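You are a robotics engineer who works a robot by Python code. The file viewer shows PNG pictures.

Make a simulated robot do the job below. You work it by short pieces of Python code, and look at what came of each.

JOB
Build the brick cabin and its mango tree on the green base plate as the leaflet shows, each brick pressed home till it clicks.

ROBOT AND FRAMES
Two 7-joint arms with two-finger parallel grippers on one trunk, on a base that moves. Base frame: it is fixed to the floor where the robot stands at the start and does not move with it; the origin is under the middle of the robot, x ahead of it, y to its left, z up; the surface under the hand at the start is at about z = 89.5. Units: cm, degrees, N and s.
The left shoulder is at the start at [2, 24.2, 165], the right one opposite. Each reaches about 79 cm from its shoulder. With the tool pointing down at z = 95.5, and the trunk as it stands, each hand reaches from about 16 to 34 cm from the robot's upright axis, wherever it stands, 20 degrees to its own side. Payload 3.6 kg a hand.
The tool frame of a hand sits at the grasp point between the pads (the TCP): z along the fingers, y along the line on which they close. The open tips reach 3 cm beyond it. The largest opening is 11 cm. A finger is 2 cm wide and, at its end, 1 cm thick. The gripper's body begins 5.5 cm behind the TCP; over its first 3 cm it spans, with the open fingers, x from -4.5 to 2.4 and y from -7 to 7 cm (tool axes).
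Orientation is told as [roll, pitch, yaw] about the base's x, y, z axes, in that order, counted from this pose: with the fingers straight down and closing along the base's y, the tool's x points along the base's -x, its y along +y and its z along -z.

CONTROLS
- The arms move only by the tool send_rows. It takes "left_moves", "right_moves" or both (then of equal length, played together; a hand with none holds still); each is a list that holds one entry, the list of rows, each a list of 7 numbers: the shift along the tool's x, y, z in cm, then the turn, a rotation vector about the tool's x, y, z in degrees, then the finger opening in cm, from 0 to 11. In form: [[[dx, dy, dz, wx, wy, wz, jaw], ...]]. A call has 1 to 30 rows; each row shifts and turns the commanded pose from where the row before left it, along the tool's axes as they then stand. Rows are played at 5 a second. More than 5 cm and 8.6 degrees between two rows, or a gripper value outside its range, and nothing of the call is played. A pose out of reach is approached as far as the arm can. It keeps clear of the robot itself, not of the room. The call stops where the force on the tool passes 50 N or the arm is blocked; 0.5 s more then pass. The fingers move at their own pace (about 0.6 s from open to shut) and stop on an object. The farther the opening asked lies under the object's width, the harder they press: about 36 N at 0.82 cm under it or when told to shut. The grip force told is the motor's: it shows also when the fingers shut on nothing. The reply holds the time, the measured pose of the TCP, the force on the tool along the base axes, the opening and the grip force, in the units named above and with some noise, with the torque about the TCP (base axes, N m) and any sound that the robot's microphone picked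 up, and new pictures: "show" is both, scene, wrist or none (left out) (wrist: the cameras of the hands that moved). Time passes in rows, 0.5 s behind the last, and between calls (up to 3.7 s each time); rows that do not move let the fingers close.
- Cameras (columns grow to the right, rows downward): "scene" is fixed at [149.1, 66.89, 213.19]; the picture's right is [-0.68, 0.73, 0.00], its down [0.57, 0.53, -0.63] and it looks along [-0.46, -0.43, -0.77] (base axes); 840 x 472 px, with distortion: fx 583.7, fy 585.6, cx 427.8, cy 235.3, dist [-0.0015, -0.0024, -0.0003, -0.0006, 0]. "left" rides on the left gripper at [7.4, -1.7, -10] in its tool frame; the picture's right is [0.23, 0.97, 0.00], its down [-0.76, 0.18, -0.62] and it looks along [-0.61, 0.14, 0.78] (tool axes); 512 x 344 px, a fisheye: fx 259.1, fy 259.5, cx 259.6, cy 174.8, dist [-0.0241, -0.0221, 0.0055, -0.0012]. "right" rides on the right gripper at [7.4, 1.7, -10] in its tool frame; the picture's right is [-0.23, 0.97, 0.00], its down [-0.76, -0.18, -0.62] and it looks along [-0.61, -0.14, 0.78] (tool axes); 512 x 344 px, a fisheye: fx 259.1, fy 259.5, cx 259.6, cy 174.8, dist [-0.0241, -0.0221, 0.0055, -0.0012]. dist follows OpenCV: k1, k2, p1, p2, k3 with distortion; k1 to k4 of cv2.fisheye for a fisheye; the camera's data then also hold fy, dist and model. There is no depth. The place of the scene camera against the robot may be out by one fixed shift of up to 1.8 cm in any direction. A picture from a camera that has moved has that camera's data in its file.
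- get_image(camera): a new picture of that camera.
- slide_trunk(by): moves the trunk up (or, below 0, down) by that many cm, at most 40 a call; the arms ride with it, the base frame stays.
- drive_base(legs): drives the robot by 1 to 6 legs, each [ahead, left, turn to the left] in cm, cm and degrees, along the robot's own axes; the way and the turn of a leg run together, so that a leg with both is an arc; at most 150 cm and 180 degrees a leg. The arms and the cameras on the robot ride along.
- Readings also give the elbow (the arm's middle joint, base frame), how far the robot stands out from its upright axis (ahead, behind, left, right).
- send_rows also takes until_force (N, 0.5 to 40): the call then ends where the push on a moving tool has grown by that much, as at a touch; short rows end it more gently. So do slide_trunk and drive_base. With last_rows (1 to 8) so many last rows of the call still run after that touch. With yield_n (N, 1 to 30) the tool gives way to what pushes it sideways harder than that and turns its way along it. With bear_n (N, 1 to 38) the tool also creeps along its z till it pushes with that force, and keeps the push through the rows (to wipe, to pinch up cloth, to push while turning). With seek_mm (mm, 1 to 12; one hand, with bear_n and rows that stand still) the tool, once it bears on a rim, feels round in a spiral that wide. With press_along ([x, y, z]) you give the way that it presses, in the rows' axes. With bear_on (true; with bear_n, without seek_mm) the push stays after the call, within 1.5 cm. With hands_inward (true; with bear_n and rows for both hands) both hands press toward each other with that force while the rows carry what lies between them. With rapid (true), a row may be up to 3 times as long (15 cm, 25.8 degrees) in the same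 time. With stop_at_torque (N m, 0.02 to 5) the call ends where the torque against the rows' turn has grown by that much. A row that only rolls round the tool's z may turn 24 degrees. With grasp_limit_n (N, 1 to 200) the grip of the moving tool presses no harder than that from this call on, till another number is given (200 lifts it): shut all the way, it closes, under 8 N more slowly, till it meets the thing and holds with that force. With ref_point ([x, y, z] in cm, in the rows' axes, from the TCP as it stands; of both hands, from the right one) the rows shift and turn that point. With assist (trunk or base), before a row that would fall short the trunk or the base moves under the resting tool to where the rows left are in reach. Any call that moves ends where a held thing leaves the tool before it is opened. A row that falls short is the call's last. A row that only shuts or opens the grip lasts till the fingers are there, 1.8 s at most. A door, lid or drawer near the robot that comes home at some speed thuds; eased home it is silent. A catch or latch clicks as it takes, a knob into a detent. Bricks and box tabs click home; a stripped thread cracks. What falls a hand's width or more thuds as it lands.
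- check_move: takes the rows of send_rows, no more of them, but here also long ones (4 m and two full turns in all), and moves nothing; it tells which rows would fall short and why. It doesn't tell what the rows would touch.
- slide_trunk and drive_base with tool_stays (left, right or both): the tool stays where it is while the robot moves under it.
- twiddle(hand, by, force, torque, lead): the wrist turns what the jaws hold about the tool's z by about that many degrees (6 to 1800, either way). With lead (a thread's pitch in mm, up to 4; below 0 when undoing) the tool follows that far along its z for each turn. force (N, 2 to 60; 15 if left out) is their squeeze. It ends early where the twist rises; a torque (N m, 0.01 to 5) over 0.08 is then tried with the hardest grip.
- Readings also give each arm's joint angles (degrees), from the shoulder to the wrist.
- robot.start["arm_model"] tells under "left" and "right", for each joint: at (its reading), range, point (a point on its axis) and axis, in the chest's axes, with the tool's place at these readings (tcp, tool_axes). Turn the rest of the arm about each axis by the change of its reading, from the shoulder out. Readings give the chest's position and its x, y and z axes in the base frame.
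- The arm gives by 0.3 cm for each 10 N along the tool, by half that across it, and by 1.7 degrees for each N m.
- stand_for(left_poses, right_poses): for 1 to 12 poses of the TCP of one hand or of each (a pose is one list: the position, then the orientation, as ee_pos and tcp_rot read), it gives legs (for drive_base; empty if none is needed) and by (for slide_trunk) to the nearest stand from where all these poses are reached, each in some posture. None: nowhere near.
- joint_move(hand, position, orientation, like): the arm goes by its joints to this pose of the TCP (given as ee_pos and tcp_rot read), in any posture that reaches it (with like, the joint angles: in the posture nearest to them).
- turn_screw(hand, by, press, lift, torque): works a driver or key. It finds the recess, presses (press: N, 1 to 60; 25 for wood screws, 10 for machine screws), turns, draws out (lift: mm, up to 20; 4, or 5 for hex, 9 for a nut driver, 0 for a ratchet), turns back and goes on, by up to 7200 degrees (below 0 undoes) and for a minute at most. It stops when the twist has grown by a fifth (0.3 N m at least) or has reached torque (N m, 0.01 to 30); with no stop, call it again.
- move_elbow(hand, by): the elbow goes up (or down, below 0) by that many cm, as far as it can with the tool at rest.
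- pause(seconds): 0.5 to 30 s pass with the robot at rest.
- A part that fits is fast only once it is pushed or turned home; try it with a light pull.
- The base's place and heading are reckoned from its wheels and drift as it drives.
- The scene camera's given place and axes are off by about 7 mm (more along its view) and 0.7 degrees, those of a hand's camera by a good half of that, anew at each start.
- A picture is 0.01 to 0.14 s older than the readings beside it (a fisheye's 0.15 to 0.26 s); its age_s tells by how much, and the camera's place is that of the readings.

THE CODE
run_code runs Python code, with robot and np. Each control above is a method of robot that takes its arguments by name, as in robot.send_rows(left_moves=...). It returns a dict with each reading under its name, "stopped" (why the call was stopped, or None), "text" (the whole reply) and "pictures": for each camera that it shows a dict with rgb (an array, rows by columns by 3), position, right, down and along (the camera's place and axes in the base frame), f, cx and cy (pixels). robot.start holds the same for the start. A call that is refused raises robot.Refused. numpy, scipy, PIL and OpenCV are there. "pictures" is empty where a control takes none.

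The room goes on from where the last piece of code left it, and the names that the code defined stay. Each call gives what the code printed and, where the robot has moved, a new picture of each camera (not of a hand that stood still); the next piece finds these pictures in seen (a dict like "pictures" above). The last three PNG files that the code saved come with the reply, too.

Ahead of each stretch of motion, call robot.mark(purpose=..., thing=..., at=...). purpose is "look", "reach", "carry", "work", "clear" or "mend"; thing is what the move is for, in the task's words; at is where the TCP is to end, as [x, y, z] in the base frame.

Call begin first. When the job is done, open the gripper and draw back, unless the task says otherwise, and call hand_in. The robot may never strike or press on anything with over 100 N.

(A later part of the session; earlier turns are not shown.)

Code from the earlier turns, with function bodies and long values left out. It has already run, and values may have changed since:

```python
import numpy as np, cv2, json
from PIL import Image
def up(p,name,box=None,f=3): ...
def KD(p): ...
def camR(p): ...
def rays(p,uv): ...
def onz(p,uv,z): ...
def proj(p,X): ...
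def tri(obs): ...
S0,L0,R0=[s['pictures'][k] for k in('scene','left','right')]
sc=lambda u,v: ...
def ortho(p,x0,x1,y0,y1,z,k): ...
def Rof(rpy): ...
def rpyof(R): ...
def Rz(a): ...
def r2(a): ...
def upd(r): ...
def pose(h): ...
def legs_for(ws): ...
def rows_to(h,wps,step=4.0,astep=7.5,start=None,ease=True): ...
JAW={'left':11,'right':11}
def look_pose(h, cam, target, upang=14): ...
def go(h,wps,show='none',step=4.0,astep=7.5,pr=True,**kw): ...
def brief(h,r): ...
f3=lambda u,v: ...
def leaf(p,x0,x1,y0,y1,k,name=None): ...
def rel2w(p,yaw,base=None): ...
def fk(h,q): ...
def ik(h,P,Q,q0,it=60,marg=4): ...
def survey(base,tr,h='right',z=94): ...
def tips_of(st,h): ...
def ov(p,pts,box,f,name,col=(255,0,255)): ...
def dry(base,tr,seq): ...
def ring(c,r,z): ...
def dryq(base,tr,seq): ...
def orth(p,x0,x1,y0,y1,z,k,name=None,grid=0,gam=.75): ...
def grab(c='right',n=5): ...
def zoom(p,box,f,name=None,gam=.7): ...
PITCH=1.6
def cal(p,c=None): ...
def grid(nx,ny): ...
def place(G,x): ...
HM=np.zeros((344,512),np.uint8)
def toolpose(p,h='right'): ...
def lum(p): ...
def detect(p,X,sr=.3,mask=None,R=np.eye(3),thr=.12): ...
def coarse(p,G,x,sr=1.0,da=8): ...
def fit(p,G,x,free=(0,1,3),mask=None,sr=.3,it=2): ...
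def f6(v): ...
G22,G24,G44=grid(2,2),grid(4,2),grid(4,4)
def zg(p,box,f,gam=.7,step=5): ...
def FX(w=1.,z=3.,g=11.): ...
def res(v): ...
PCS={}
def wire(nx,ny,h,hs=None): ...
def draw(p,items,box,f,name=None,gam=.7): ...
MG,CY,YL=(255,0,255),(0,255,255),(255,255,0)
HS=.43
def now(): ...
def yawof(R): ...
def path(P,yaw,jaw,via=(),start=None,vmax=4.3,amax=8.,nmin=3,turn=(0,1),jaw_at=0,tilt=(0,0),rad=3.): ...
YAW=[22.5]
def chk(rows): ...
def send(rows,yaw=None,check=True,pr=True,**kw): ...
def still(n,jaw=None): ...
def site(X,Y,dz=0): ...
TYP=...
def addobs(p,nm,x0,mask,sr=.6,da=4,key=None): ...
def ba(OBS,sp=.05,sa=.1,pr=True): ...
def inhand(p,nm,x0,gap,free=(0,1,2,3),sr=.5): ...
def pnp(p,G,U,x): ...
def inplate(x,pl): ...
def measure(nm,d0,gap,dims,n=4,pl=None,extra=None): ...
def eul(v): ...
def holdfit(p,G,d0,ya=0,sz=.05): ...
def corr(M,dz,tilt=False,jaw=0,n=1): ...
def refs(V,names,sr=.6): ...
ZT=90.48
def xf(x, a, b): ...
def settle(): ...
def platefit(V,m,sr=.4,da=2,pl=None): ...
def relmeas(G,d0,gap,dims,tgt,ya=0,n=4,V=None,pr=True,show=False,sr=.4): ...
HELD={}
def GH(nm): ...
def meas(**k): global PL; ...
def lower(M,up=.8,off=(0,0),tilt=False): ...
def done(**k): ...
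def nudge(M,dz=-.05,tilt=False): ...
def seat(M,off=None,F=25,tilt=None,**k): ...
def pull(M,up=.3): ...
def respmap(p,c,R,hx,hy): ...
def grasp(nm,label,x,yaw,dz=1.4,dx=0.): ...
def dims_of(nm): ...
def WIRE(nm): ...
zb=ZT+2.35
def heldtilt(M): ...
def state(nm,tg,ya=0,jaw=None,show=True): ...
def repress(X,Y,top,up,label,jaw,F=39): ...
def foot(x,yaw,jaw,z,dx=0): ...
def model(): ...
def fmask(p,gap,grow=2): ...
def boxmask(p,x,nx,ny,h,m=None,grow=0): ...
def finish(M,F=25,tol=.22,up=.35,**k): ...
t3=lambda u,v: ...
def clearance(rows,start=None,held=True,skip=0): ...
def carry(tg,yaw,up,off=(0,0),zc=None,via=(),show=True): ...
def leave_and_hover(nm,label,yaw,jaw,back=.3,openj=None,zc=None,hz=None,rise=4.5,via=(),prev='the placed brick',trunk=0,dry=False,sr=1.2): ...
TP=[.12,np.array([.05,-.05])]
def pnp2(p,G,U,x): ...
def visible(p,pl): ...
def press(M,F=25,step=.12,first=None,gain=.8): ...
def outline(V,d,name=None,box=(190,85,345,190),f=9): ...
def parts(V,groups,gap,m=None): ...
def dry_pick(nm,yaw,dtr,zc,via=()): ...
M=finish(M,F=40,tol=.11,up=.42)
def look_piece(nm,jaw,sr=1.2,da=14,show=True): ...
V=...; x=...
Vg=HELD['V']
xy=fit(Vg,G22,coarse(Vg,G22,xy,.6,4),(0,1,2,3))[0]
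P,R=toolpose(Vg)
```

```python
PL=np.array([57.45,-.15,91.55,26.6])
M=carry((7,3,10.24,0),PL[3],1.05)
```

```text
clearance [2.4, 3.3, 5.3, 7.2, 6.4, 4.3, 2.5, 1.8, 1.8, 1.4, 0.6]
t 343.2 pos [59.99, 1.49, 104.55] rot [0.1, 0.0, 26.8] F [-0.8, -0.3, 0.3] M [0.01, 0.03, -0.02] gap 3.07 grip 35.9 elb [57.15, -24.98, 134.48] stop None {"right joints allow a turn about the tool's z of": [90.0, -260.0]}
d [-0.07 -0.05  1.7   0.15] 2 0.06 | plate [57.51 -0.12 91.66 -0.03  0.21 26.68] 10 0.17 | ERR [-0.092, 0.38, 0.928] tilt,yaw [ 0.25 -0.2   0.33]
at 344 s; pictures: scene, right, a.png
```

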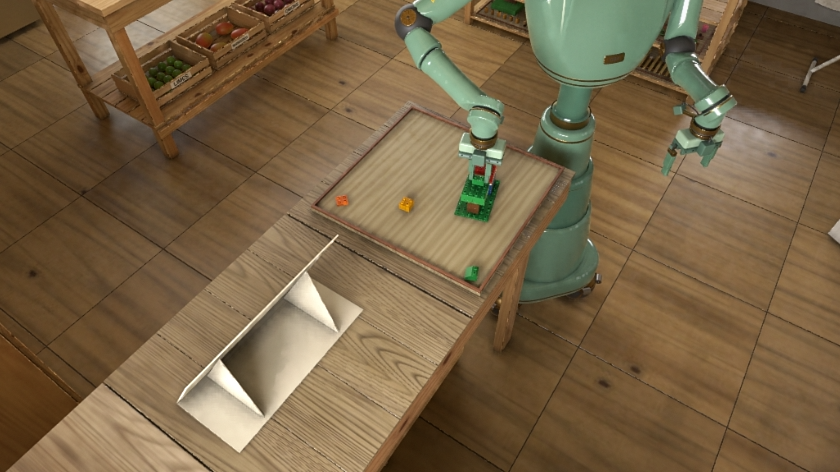

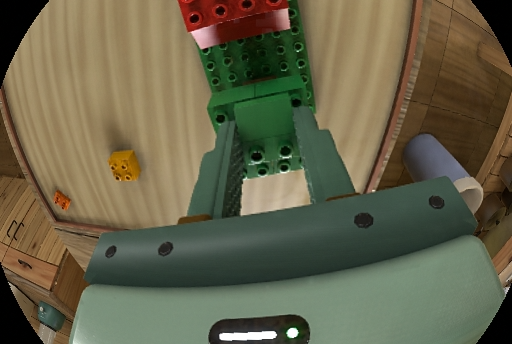

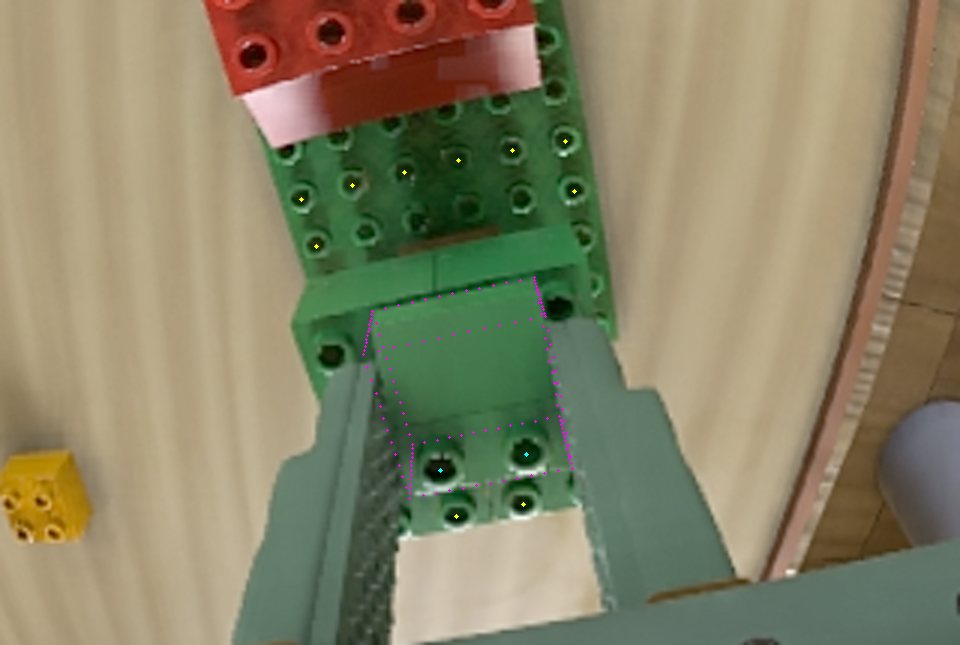

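```python
_f2=fmask
def fmask(p,gap,grow=2):
    P,R=toolpose(p); q=cal(p); m=np.zeros((344,512),np.uint8)
    for sg in(-1,1):
        for seg in(((2.8,(0,.8)),(.3,(0,.9))),((.3,(0,1.4)),(-5.5,(0,1.6)))):
            pts=[[a*.95,sg*(gap/2+t),z] for a in(-1,1) for z,ts in seg for t in ts]
            cv2.fillConvexPoly(m,cv2.convexHull(np.round(proj(q,P+np.array(pts)@R.T)).astype(np.int32)),1)
    return cv2.dilate(m,np.ones((3,3),np.uint8))|HM
M=nudge(M,dz=-.2); M=meas(V=M['V'],show=True,pr=False)
```

```text
d [-0.07 -0.04  1.7   0.16] 2 0.06 | plate [57.37 -0.25 91.59 -0.18  0.5  26.61] 12 0.16 | ERR [-0.026, -0.041, 0.741] tilt,yaw [ 0.23 -0.51 -0.12]
at 345 s; pictures: scene, right, a.png
```

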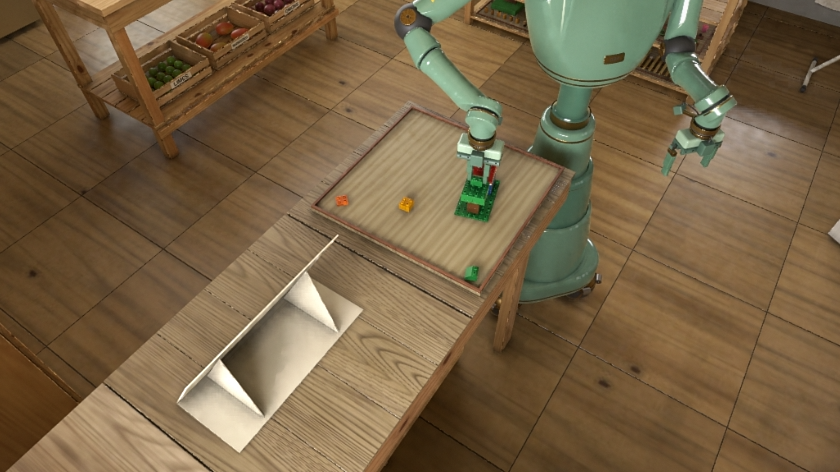

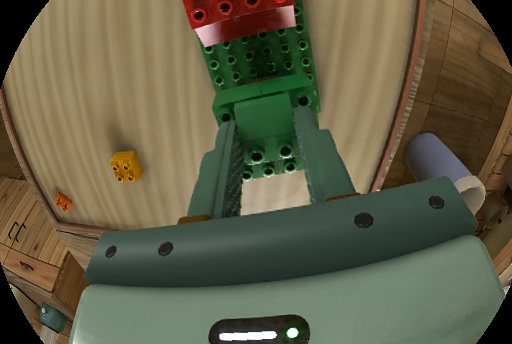

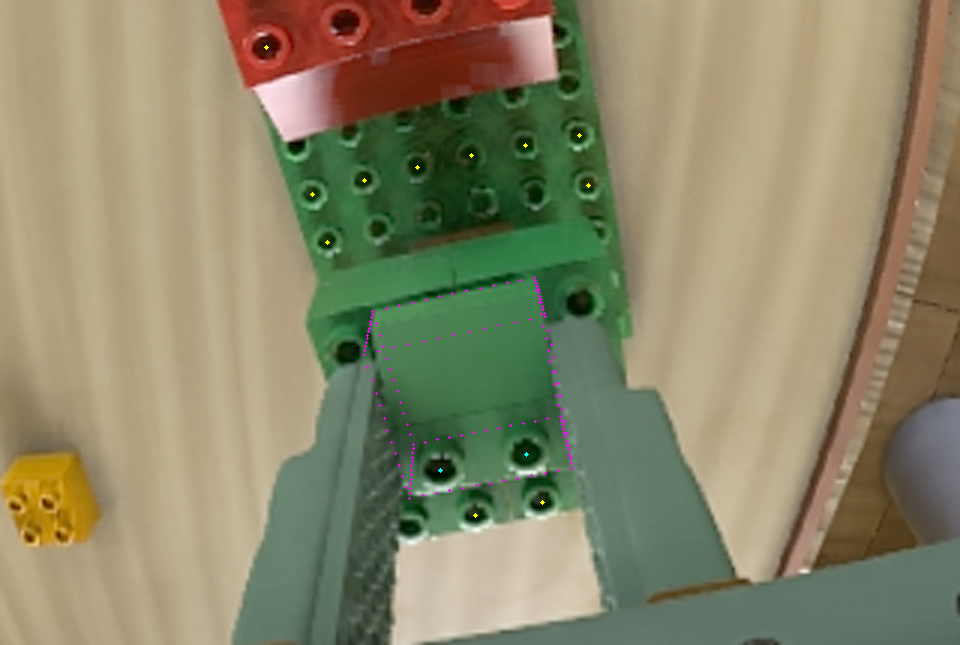

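```python
def local(M,studs,z):
    V=M['V']; G=np.array([[(a-5)*PITCH,(b-3)*PITCH,z] for a,b in studs]); w=M['w']
    D=detect(V,G@M['Rp'].T+w[:3],.35); I=[d[0] for d in D]; U=np.array([d[1] for d in D])
    k=TP[0]; TP[0]=.1; u,e=pnp2(V,G[I],U,w[[0,1,2,5]]); TP[0]=k; Rp=eul(u[3:]); tg=HELD['tg']; h=dims_of(HELD['nm'])[2]
    N=dict(M); N['w']=u; N['Rp']=Rp
    N['err']=Rp.T@(M['P']+M['R']@M['bot']-u[:3])-[(tg[0]-5)*PITCH,(tg[1]-3)*PITCH,tg[2]-h-HS]
    N['e3']=rpyof(Rp.T@M['R']); N['e3'][2]=(N['e3'][2]+.1-tg[3]+180)%360-180; N['n']=len(I); N['e']=e
    print('local',len(I),round(e,2),'ERR',np.round(N['err'],3).tolist(),N['e3']); return N
N=local(M,[(6.5,1.5),(6.5,4.5),(9.5,2.5),(9.5,3.5)],8.32)
```

```text
local 4 0.19 ERR [-0.146, 0.001, 0.883] [-0.01 -0.09 -0.57]
at 345 s; pictures: none, as the robot has not moved
```

```python
Wc=np.vstack([wire(4,4,2.56)])+[4.8,0,8.32]; Wc=np.array([np.linspace(e[0],e[1],3)[i:i+2] for e in Wc for i in(0,1)])
Sc=grid(4,4)+[4.8,0,8.32]
ims=[draw(M['V'],[(Wc@K['Rp'].T+K['w'][:3],MG),(Sc@K['Rp'].T+K['w'][:3],YL)],(205,65,325,185),8,None,gam=.55) for K in(M,N)]
Image.fromarray(np.hstack(ims)).save('a.png')
```

```text
at 345 s; pictures: a.png
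```

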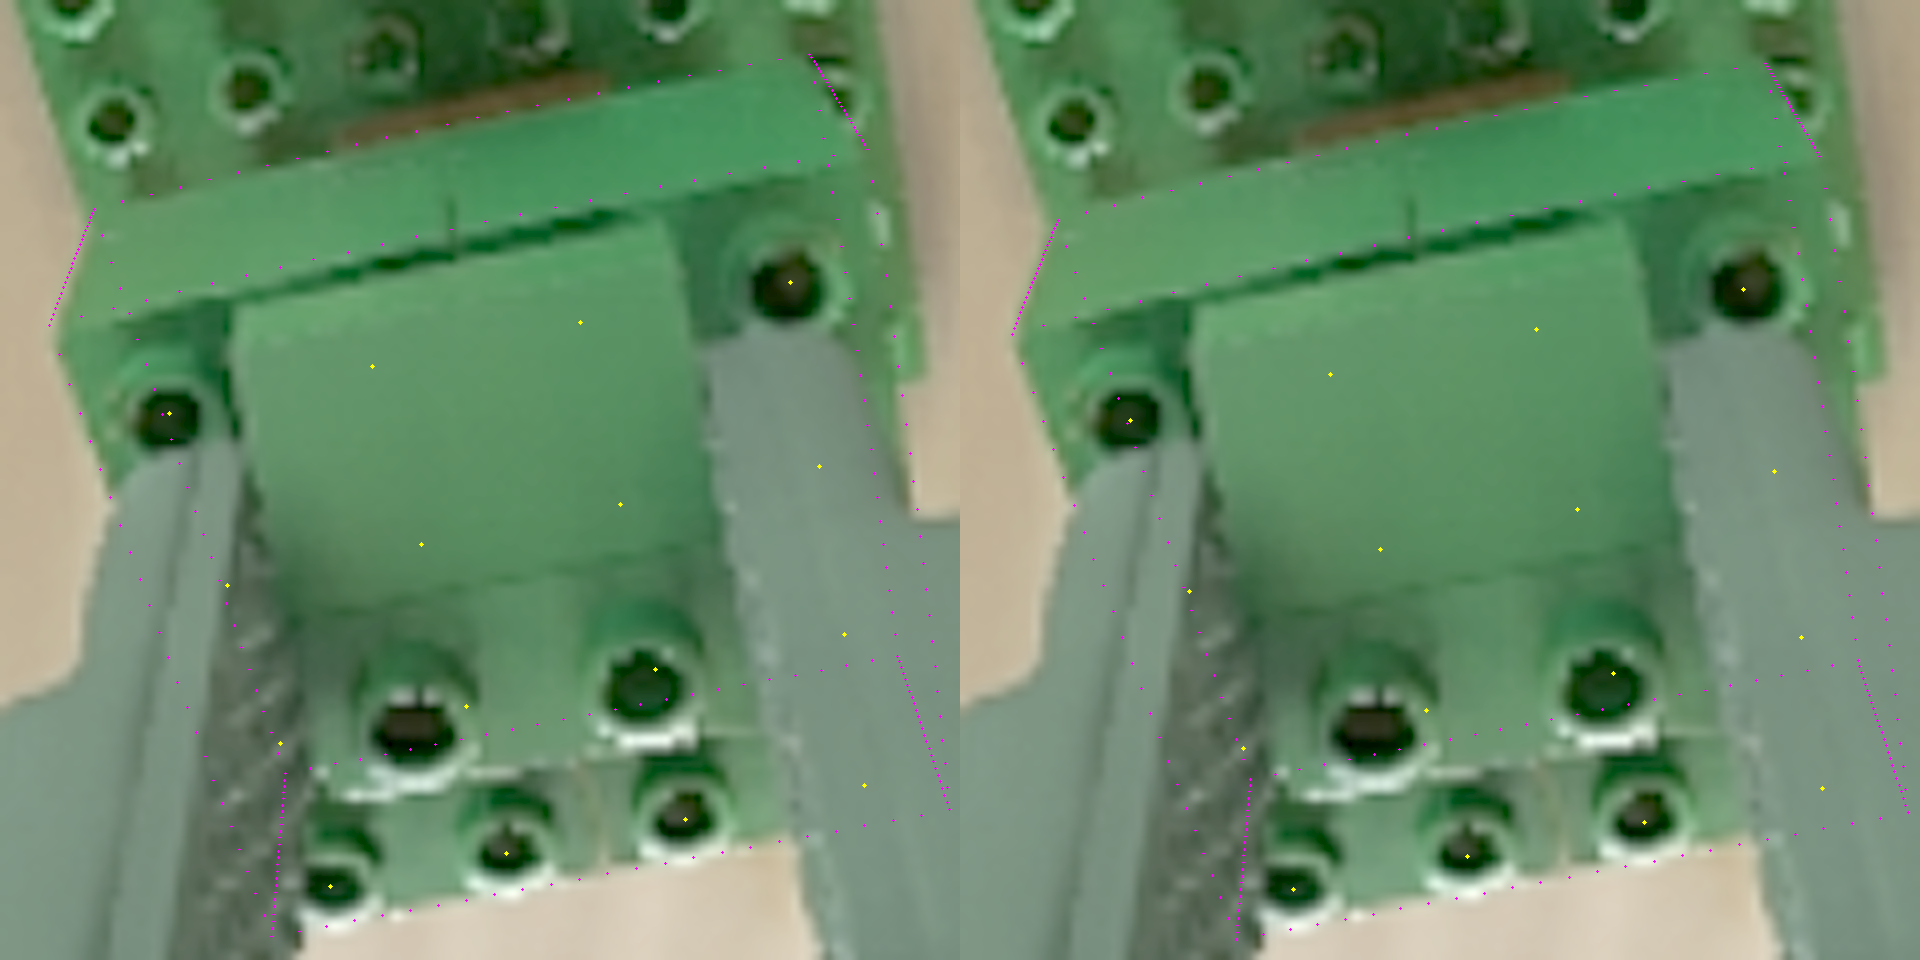

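```python
LOC=[None]
_meas=meas
def meas(**k):
    M=_meas(**k)
    return local(M,*LOC[0]) if LOC[0] else M
LOC[0]=([(6.5,1.5),(6.5,4.5),(9.5,2.5),(9.5,3.5)],8.32)
M=nudge(N,dz=-.15)
if np.hypot(*M['err'][:2])>.1 and M['n']==4: M=nudge(M,dz=-.02)
M=finish(M,F=30,tol=.11,up=.4,bare=6)
```

```text
d [-0.07 -0.04  1.7   0.15] 2 0.05 | plate [57.35 -0.23 91.6  -0.16  0.59 26.58] 11 0.19 | ERR [0.149, -0.106, 0.601] tilt,yaw [ 0.3  -0.53  0.39]
local 4 0.15 ERR [0.036, -0.07, 0.748] [0.06 0.03 0.07]
press: heard click | stop stopped in row 15 (right hand): th F [1.6, 0.4, 3.4] pos [60.43, 1.38, 103.45] gap 3.07
d [-0.06 -0.04  1.69  0.1 ] 2 0.01 | plate [57.62 -0.06 91.61 -0.18  0.21 26.59] 11 0.12 | ERR [0.001, -0.017, -0.004] tilt,yaw [-0.03 -0.48  0.39]
local 4 0.36 ERR [0.124, 0.007, -0.093] [-0.29  0.03 -0.23]
pull: F [0.24, -0.17, -1.44] None None [60.37, 1.4, 103.68]
d [-0.06 -0.04  1.69  0.1 ] 2 0.01 | plate [57.61 -0.25 91.83 -0.14 -0.19 26.41] 11 0.14 | ERR [0.015, -0.021, 0.013] tilt,yaw [-0.14  0.05  0.44]
local 4 0.32 ERR [0.126, 0.006, -0.089] [-0.36  0.12 -0.25]
holds True rose 0.26
{'X': 7, 'Y': 3, 'nx': 2, 'ny': 2, 'h': 1.92, 'top': 10.24, 'bare': 6}
at 350 s; pictures: scene, right
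```

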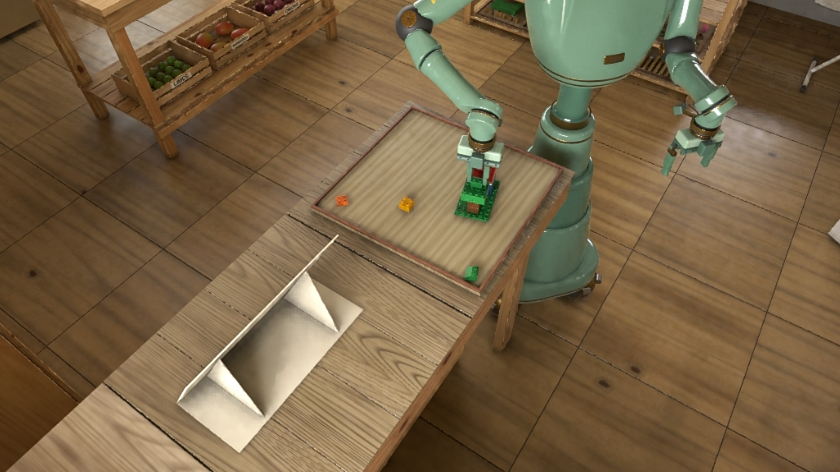

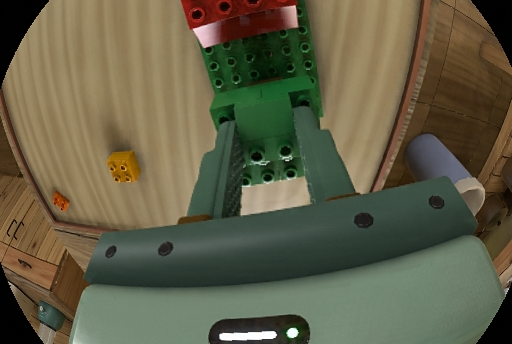

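```python
LOC[0]=None
def dry2(dtr,y1,y2,y3,y4):
    P,R=now(); o=np.array([0,0,-dtr]); g=PCS['gs2']; q=PCS['org']; t=site(9,3,10.24)+[0,0,1.7]; u=site(8,3,10.88)+[0,0,2.3]
    pts=[(P+[0,0,4]-o,26.6),(np.r_[g[:2],97.2],y1),(np.r_[g[:2],94.4],y1),(np.r_[g[:2],107.5],y1),(t+[0,0,4],y2),(t,y2),(t+[0,0,4],y2),(np.r_[q[:2],99],y3),(np.r_[q[:2],93.6],y3),(np.r_[q[:2],107],y3),(u+[0,0,2.3],y4),(u-[0,0,1],y4)]
    return chk(rows_to('right',[(p+o,Rof([0,0,y]),5) for p,y in pts],step=200,astep=179,start=(P,R)))
for dtr in(-11,-13,-15): print(dtr,dry2(dtr,-57,26.6,56.6,116.6)[:170])
```

```text
-11 every row is in reach
-13 every row is in reach
-15 every row is in reach
at 350 s; pictures: scene
```

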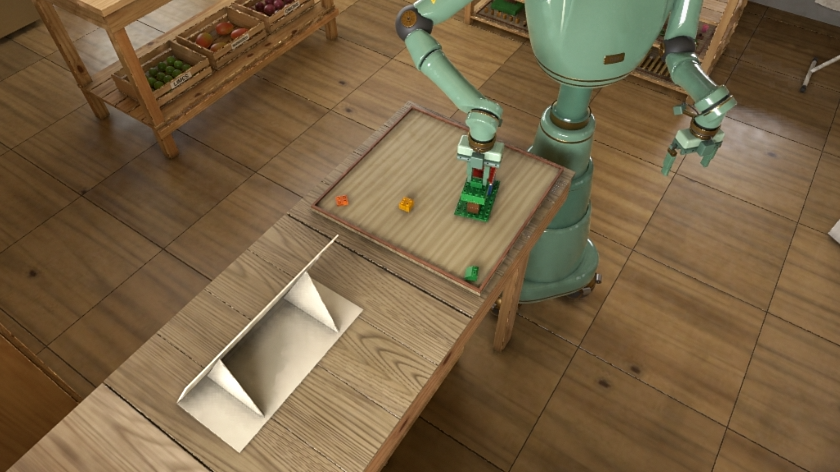

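```python
PL=np.array([57.6,-.2,91.55,26.45])
V,x,n,e=leave_and_hover('gs2','the second green slope (step 10)',-57,4.3,back=.3,prev='the first green slope',trunk=-12,hz=97.5,zc=109.0)
```

```text
clearance [0.7, 0.8, 2.2, 3.6, 4.1, 4.5, 5.4, 6.6, 7.5, 8.7, 9.0, 9.0, 9.0, 9.0, 9.0] every row is in reach
t 354.3 pos [79.15, 16.07, 109.47] rot [0.0, 0.4, -56.9] F [0.4, -0.6, 0.4] M [0.0, 0.02, 0.01] gap 4.33 grip 0.1 elb [59.21, -4.62, 133.05] stop None {"right joints allow a turn about the tool's z of": [30.0, -310.0]}
t 356.3 pos [79.12, 16.19, 97.57] rot [0.2, 0.5, -56.9] F [0.4, 0.2, -0.2] M [0.0, 0.03, 0.0] gap 4.33 grip 0.0 elb [58.15, -3.56, 119.04] stop None {}
gs2 [ 78.88  15.83  92.83 -57.15] 2 0.01 moved [-0.24 -0.15  0.   -0.13] in tool [-0.19 -0.32  4.77]
at 357 s; pictures: scene, right, left, a.png
```

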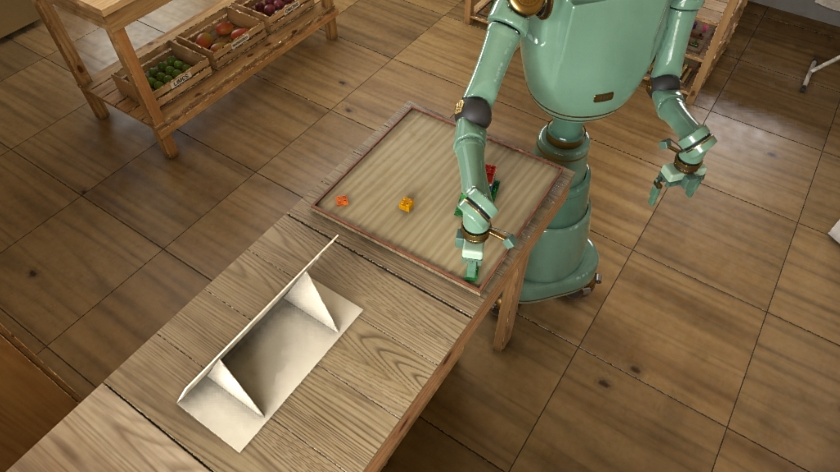

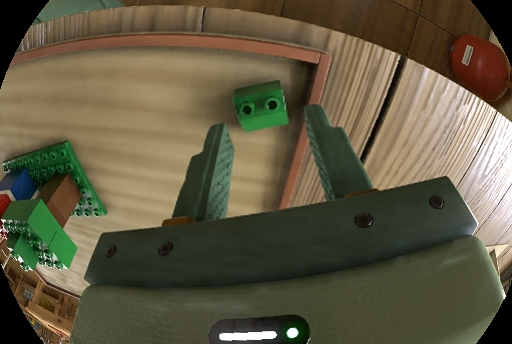

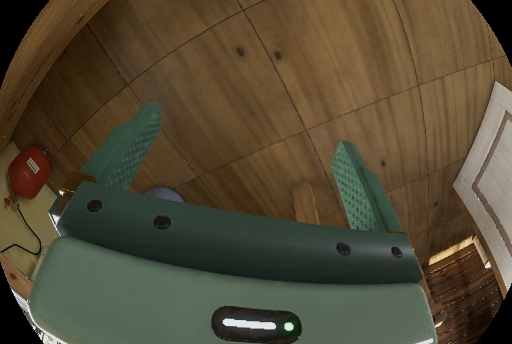

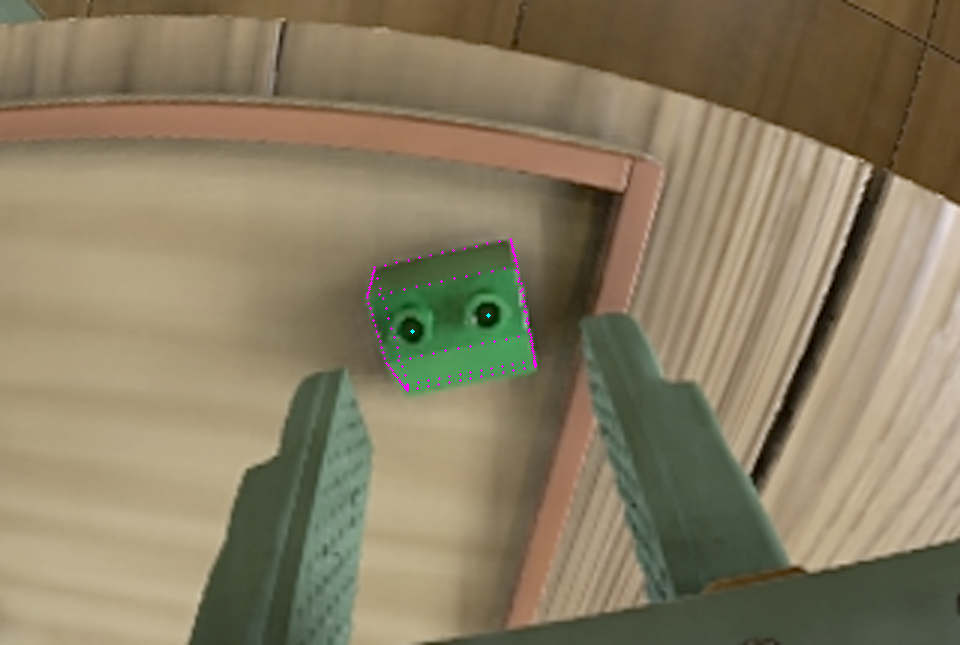

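```python
q=cal(V); cu=t3(624,191)
print('inner top corner',tri([(q,cu),(S0,sc(897,992))]),[onz(q,[cu],z)[0] for z in(91,91.4,91.8)])
for z in(90.48,91.0,91.4): print(z,onz(q,[t3(613,222),t3(590,310),t3(545,470),t3(505,625)],z)[:,:2].round(2).tolist())
print('foot line from earlier: x =',[round(86.55-(y+4.71)*.195,2) for y in(19,17,15,12)])
draw(V,[(foot(x,x[3],4.0,91.3,-.35),CY),(foot(x,x[3],4.0,ZT,-.35),YL)],(215,45,345,160),10,'a.png');
```

```text
inner top corner (array([80.56, 20.54, 92.84]), [array([ 0.2, -1.9]), array([-0.4, -0.2])]) [array([81.15, 20.17, 91.  ]), array([81.03, 20.23, 91.4 ]), array([80.91, 20.28, 91.8 ])]
90.48 [[81.39, 19.31], [81.82, 17.08], [82.7, 12.46], [83.98, 6.67]]
91.0 [[81.23, 19.41], [81.65, 17.24], [82.5, 12.76], [83.74, 7.15]]
91.4 [[81.11, 19.48], [81.52, 17.37], [82.34, 12.99], [83.56, 7.52]]
foot line from earlier: x = [81.93, 82.32, 82.71, 83.29]
at 357 s; pictures: a.png
```

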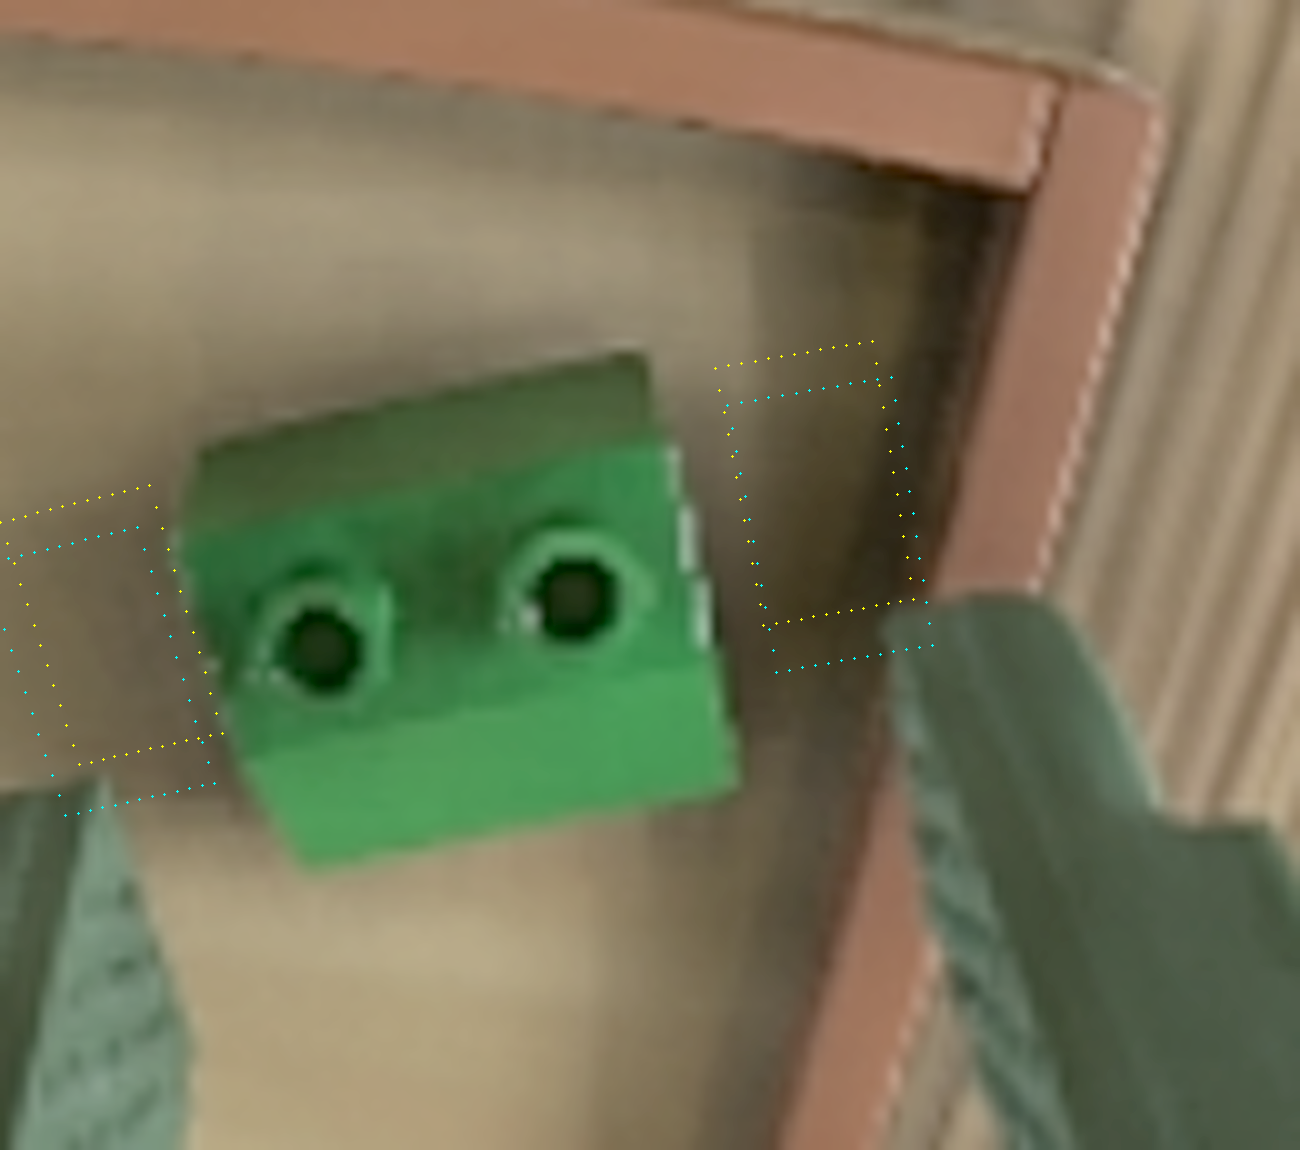

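```python
print(now(), x, JAW, YAW, PL)
```

```text
(array([79.04, 16.12, 97.6 ]), array([[-0.55,  0.84, -0.  ],
       [ 0.84,  0.55,  0.01],
       [ 0.01,  0.  , -1.  ]])) [ 78.88  15.83  92.83 -57.15] {'left': 11, 'right': 4.3} [-57] [57.6  -0.2  91.55 26.45]
at 357 s; pictures: none, as the robot has not moved
```

```python
print(TYP['gs2'], dims_of('gs2'))
```

```text
(array([[-0.8, -0.8,  0. ],
       [-0.8,  0.8,  0. ]]), 1.92) (2, 2, 1.92)
at 357 s; pictures: none, as the robot has not moved
```

```python
R=Rof([0,0,x[3]])
xs=x.copy(); xs[:3]=x[:3]+R@[0,-.08,0]
it=[(foot(xs,x[3],3.8,91.2,dx=-.45),(255,0,255)),(foot(xs,x[3],3.8,91.8,dx=-.45),(0,255,255))]
im=draw(V,it,(140,40,400,240),5,'a.png')
zoom(V,(140,40,400,240),5,'b.png')
print(R)
```

```text
[[-0.54  0.84  0.  ]
 [ 0.84  0.54  0.  ]
 [ 0.    0.   -1.  ]]
at 357 s; pictures: a.png, b.png
```

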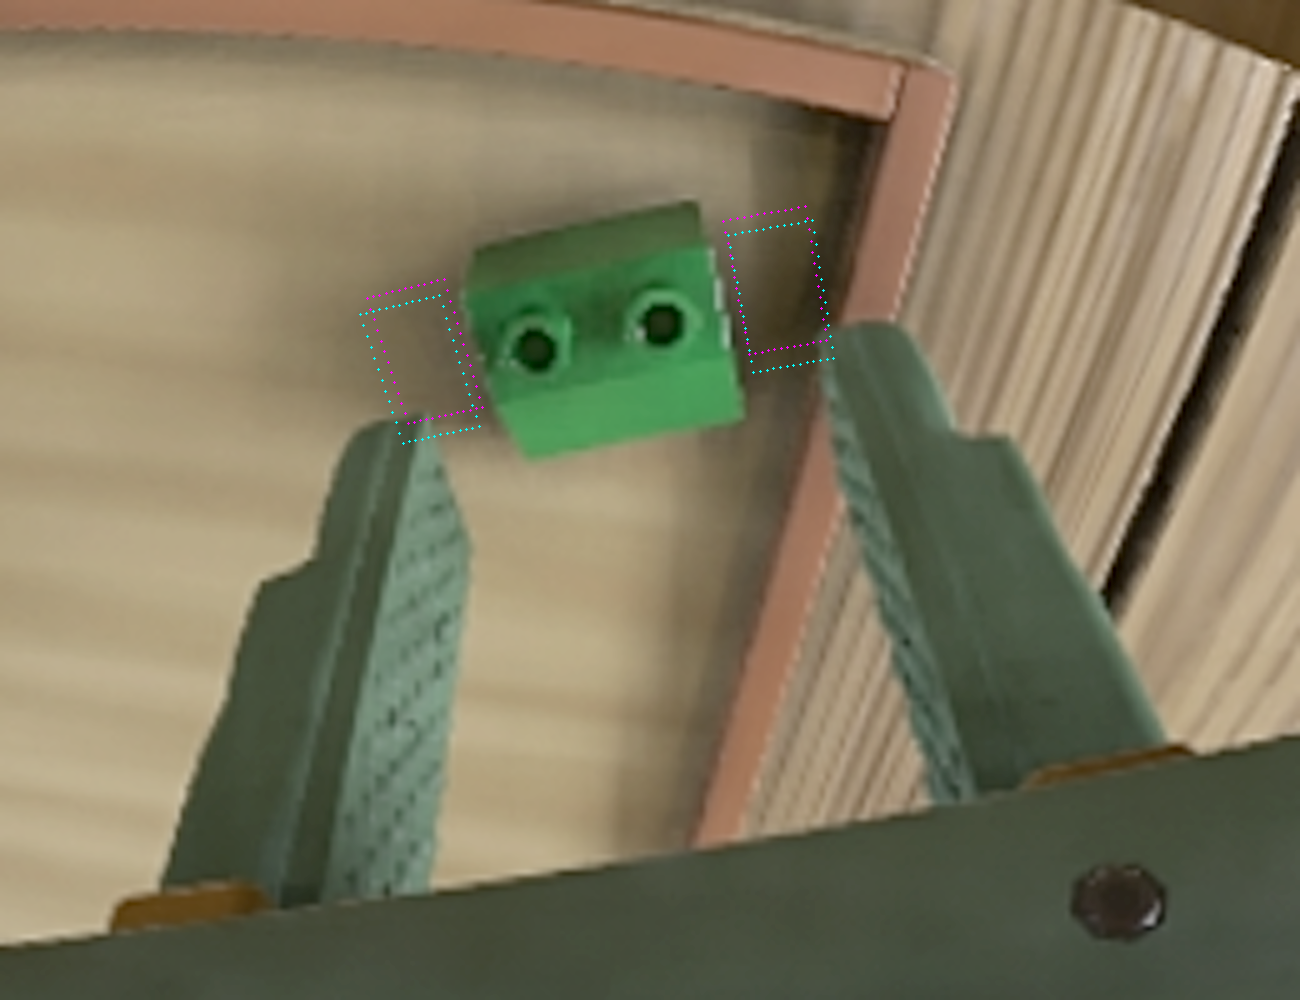

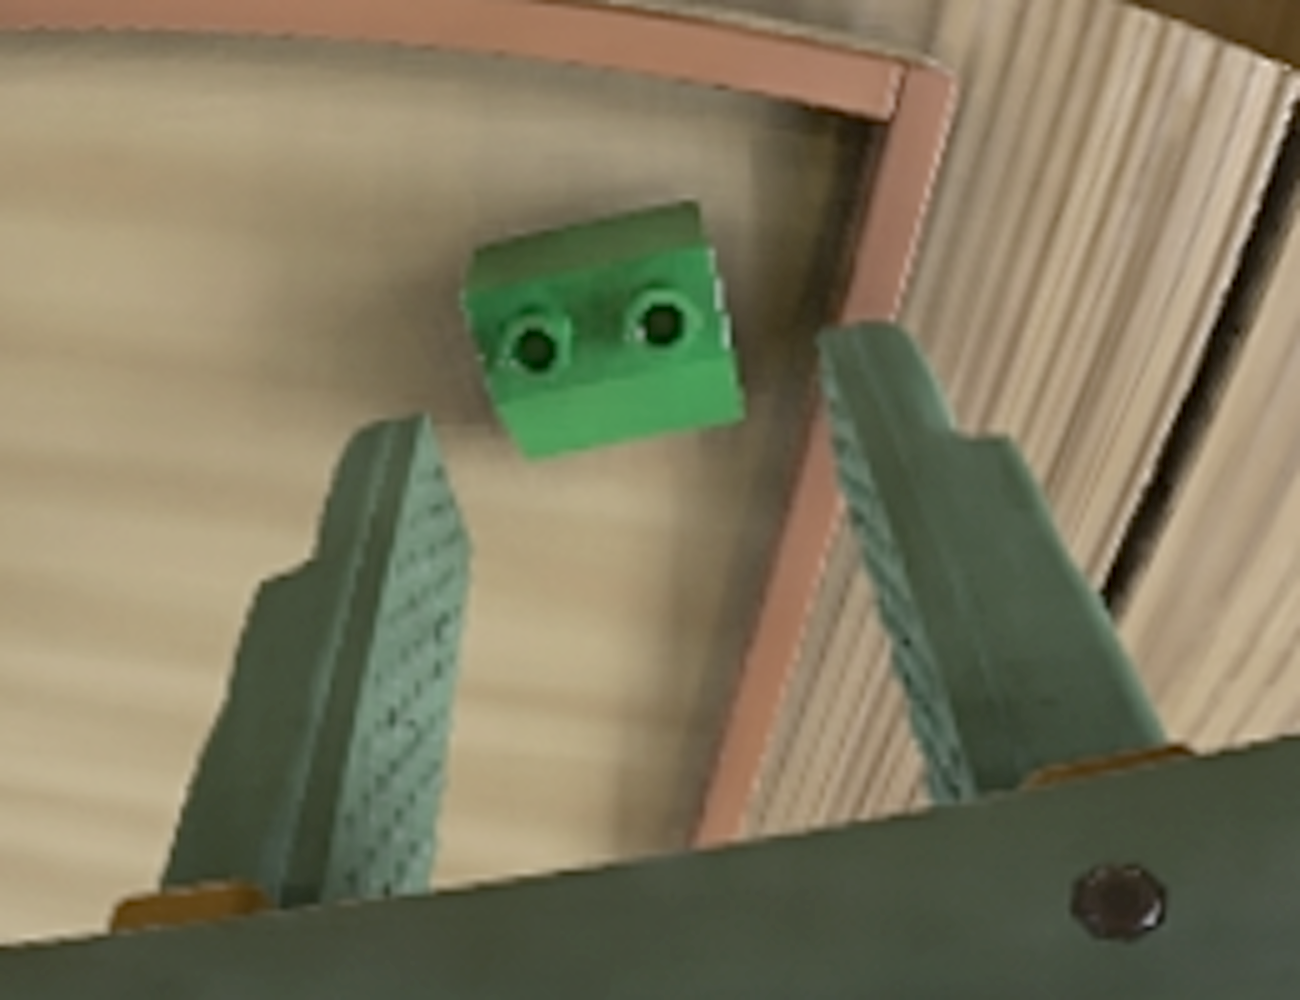

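```python
def grasp2(nm,label,x,yaw,dz,dx,dy,j):
    R=Rof([0,0,yaw]); T=x[:3]+[0,0,dz]-R@[dx,0,0]+R@[0,dy,0]; P,_=now()
    robot.mark(purpose='reach',thing=label,at=T.tolist())
    r=send(path(T,yaw,j,via=[np.r_[T[:2],T[2]+.7*(P[2]-T[2])]],vmax=.9,rad=.5,turn=(0,.5)),yaw=yaw,until_force=5)
    if r['stopped']: print('TOUCH',r['stopped']); return r
    r=send([[0,-dy,0,0,0,0,0]]+still(3,0),check=False)
    ya=round((x[3]-yaw)/90)*90
    V=grab(n=3); v,k,e=holdfit(V,GH(nm),np.array([dx,-.03,dz]),ya,sz=.1); print('held',v,k,round(e,2),'ya',ya)
    HELD.update(nm=nm,label=label,d=v[:3],ya=ya,gap=r['right_finger_gap']+.14,ok=(k>=2 and e<.6 and r['right_grip_force']>25),V=V)
    return r
r=grasp2('gs2','the second green slope (step 10)',x,x[3],1.68,-.42,-.07,3.85)
print(HELD['nm'],HELD['ok'])
if HELD['nm']=='gs2': outline(HELD['V'],HELD['d'],'a.png')
```

```text
t 358.7 pos [78.59, 16.06, 94.43] rot [0.1, -0.2, -57.2] F [0.7, -0.6, 0.3] M [0.02, 0.0, 0.01] gap 3.86 grip 0.1 elb [57.25, -3.13, 118.69] stop None {"right joints allow a turn about the tool's z of": [40.0, -310.0]}
t 359.8 pos [78.62, 16.08, 94.38] rot [0.1, -0.2, -57.2] F [0.5, 1.0, -0.8] M [0.03, -0.02, 0.01] gap 3.04 grip 35.9 elb [57.52, -3.12, 118.63] stop None {'left_mean force': [-0.08, -0.26, 0.1], 'right_mean force': [-0.16, -0.22, -0.25], "right joints allow a turn about the tool's z of": [40.0, -310.0]}
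held [-0.44 -0.03  1.75  0.22] 2 0.14 ya 0
gs2 True
at 360 s; pictures: scene, right, a.png
```

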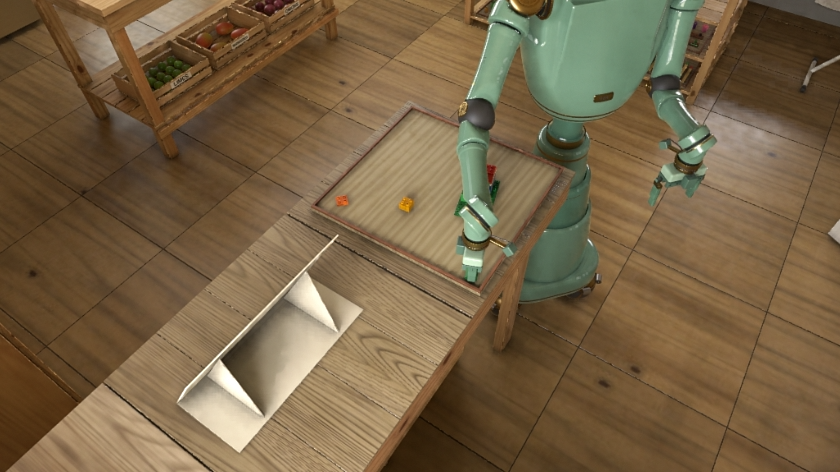

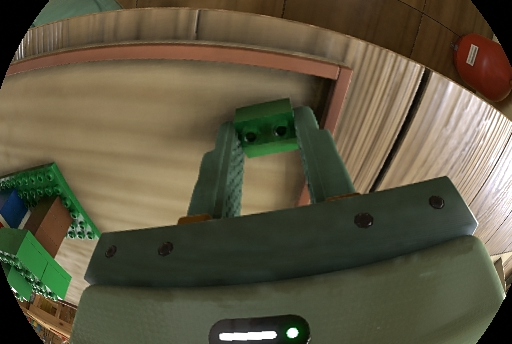

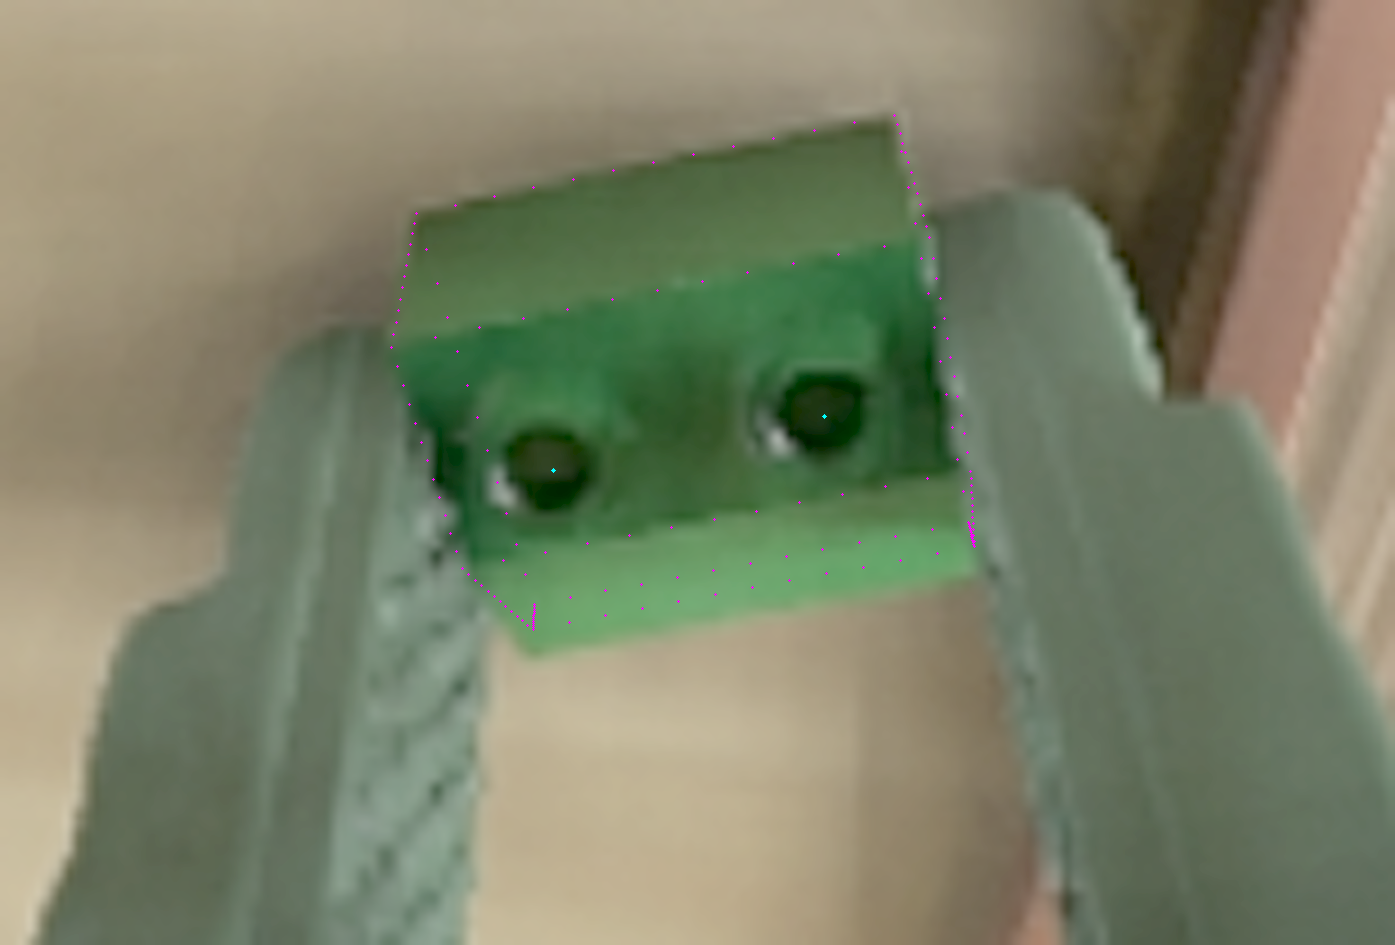

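```python
M=carry((9,3,10.24,0),PL[3],2.8,off=(.25,0))
```

```text
clearance [9.0, 9.0, 9.0, 9.0, 9.0, 9.0, 9.0, 9.0, 8.7, 6.6, 4.8, 3.7, 2.5, 1.2, 0.5]
t 363.3 pos [63.3, 2.59, 106.34] rot [-0.1, -0.1, 26.5] F [-0.3, -0.6, -0.6] M [-0.02, -0.02, -0.02] gap 3.04 grip 36.3 elb [54.66, -24.53, 118.47] stop None {"right joints allow a turn about the tool's z of": [70.0, -280.0]}
d [-0.41 -0.05  1.72  0.11] 2 0.12 | plate [57.53 -0.15 91.7   0.09  0.17 26.88] 16 0.12 | ERR [0.144, -0.22, 2.895] tilt,yaw [-0.15 -0.17 -0.24]
at 364 s; pictures: scene, right, a.png
```

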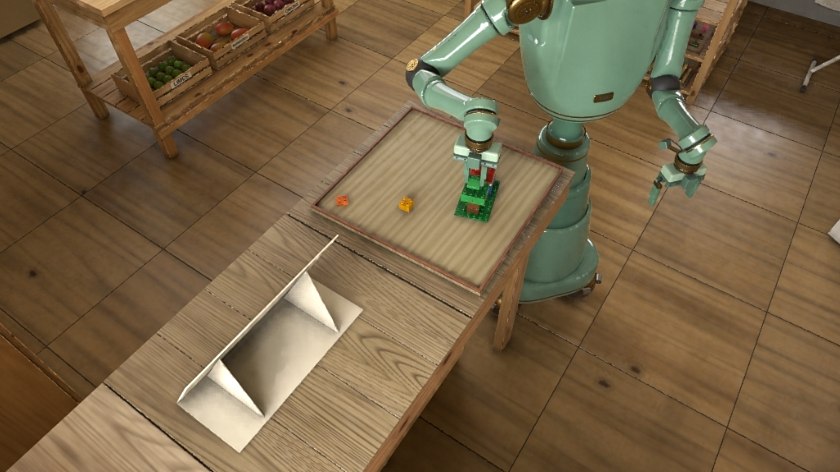

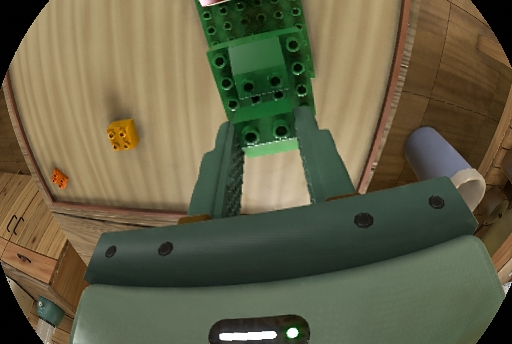

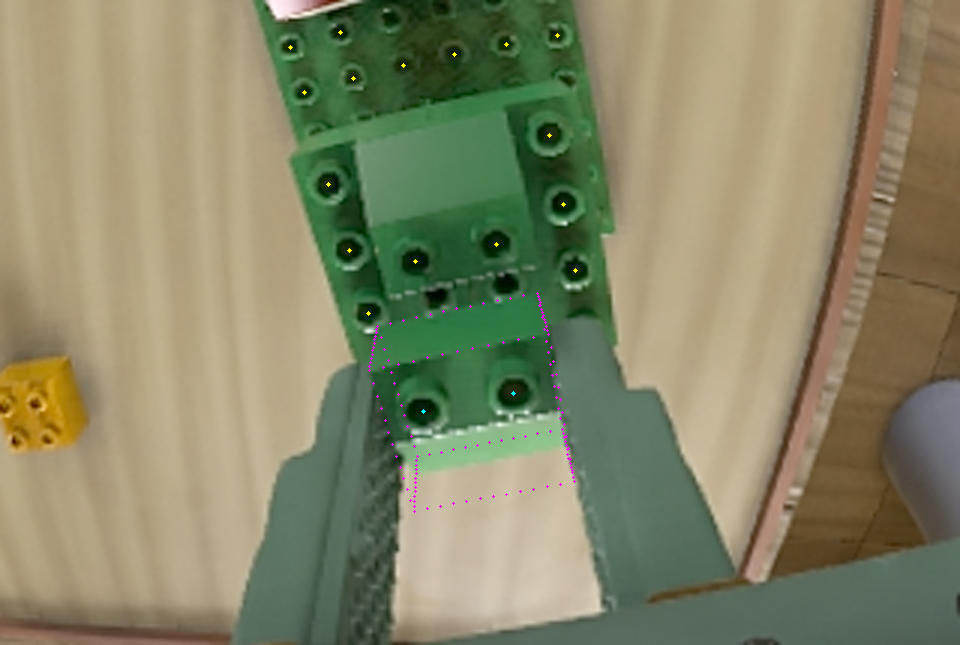

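```python
M=lower(M,up=.78,off=(.09,0))
N=local(M,[(a+.5,b+.5) for a in range(6,10) for b in (1,4)],8.32)
```

```text
d [-0.41 -0.05  1.73  0.1 ] 2 0.12 | plate [57.66 -0.22 91.66 -0.    0.19 26.86] 15 0.12 | ERR [0.105, -0.016, 0.772] tilt,yaw [-0.18 -0.15 -0.25]
local 7 0.73 ERR [0.061, -0.054, 0.888] [-0.46 -0.1  -0.89]
at 366 s; pictures: scene, right
```

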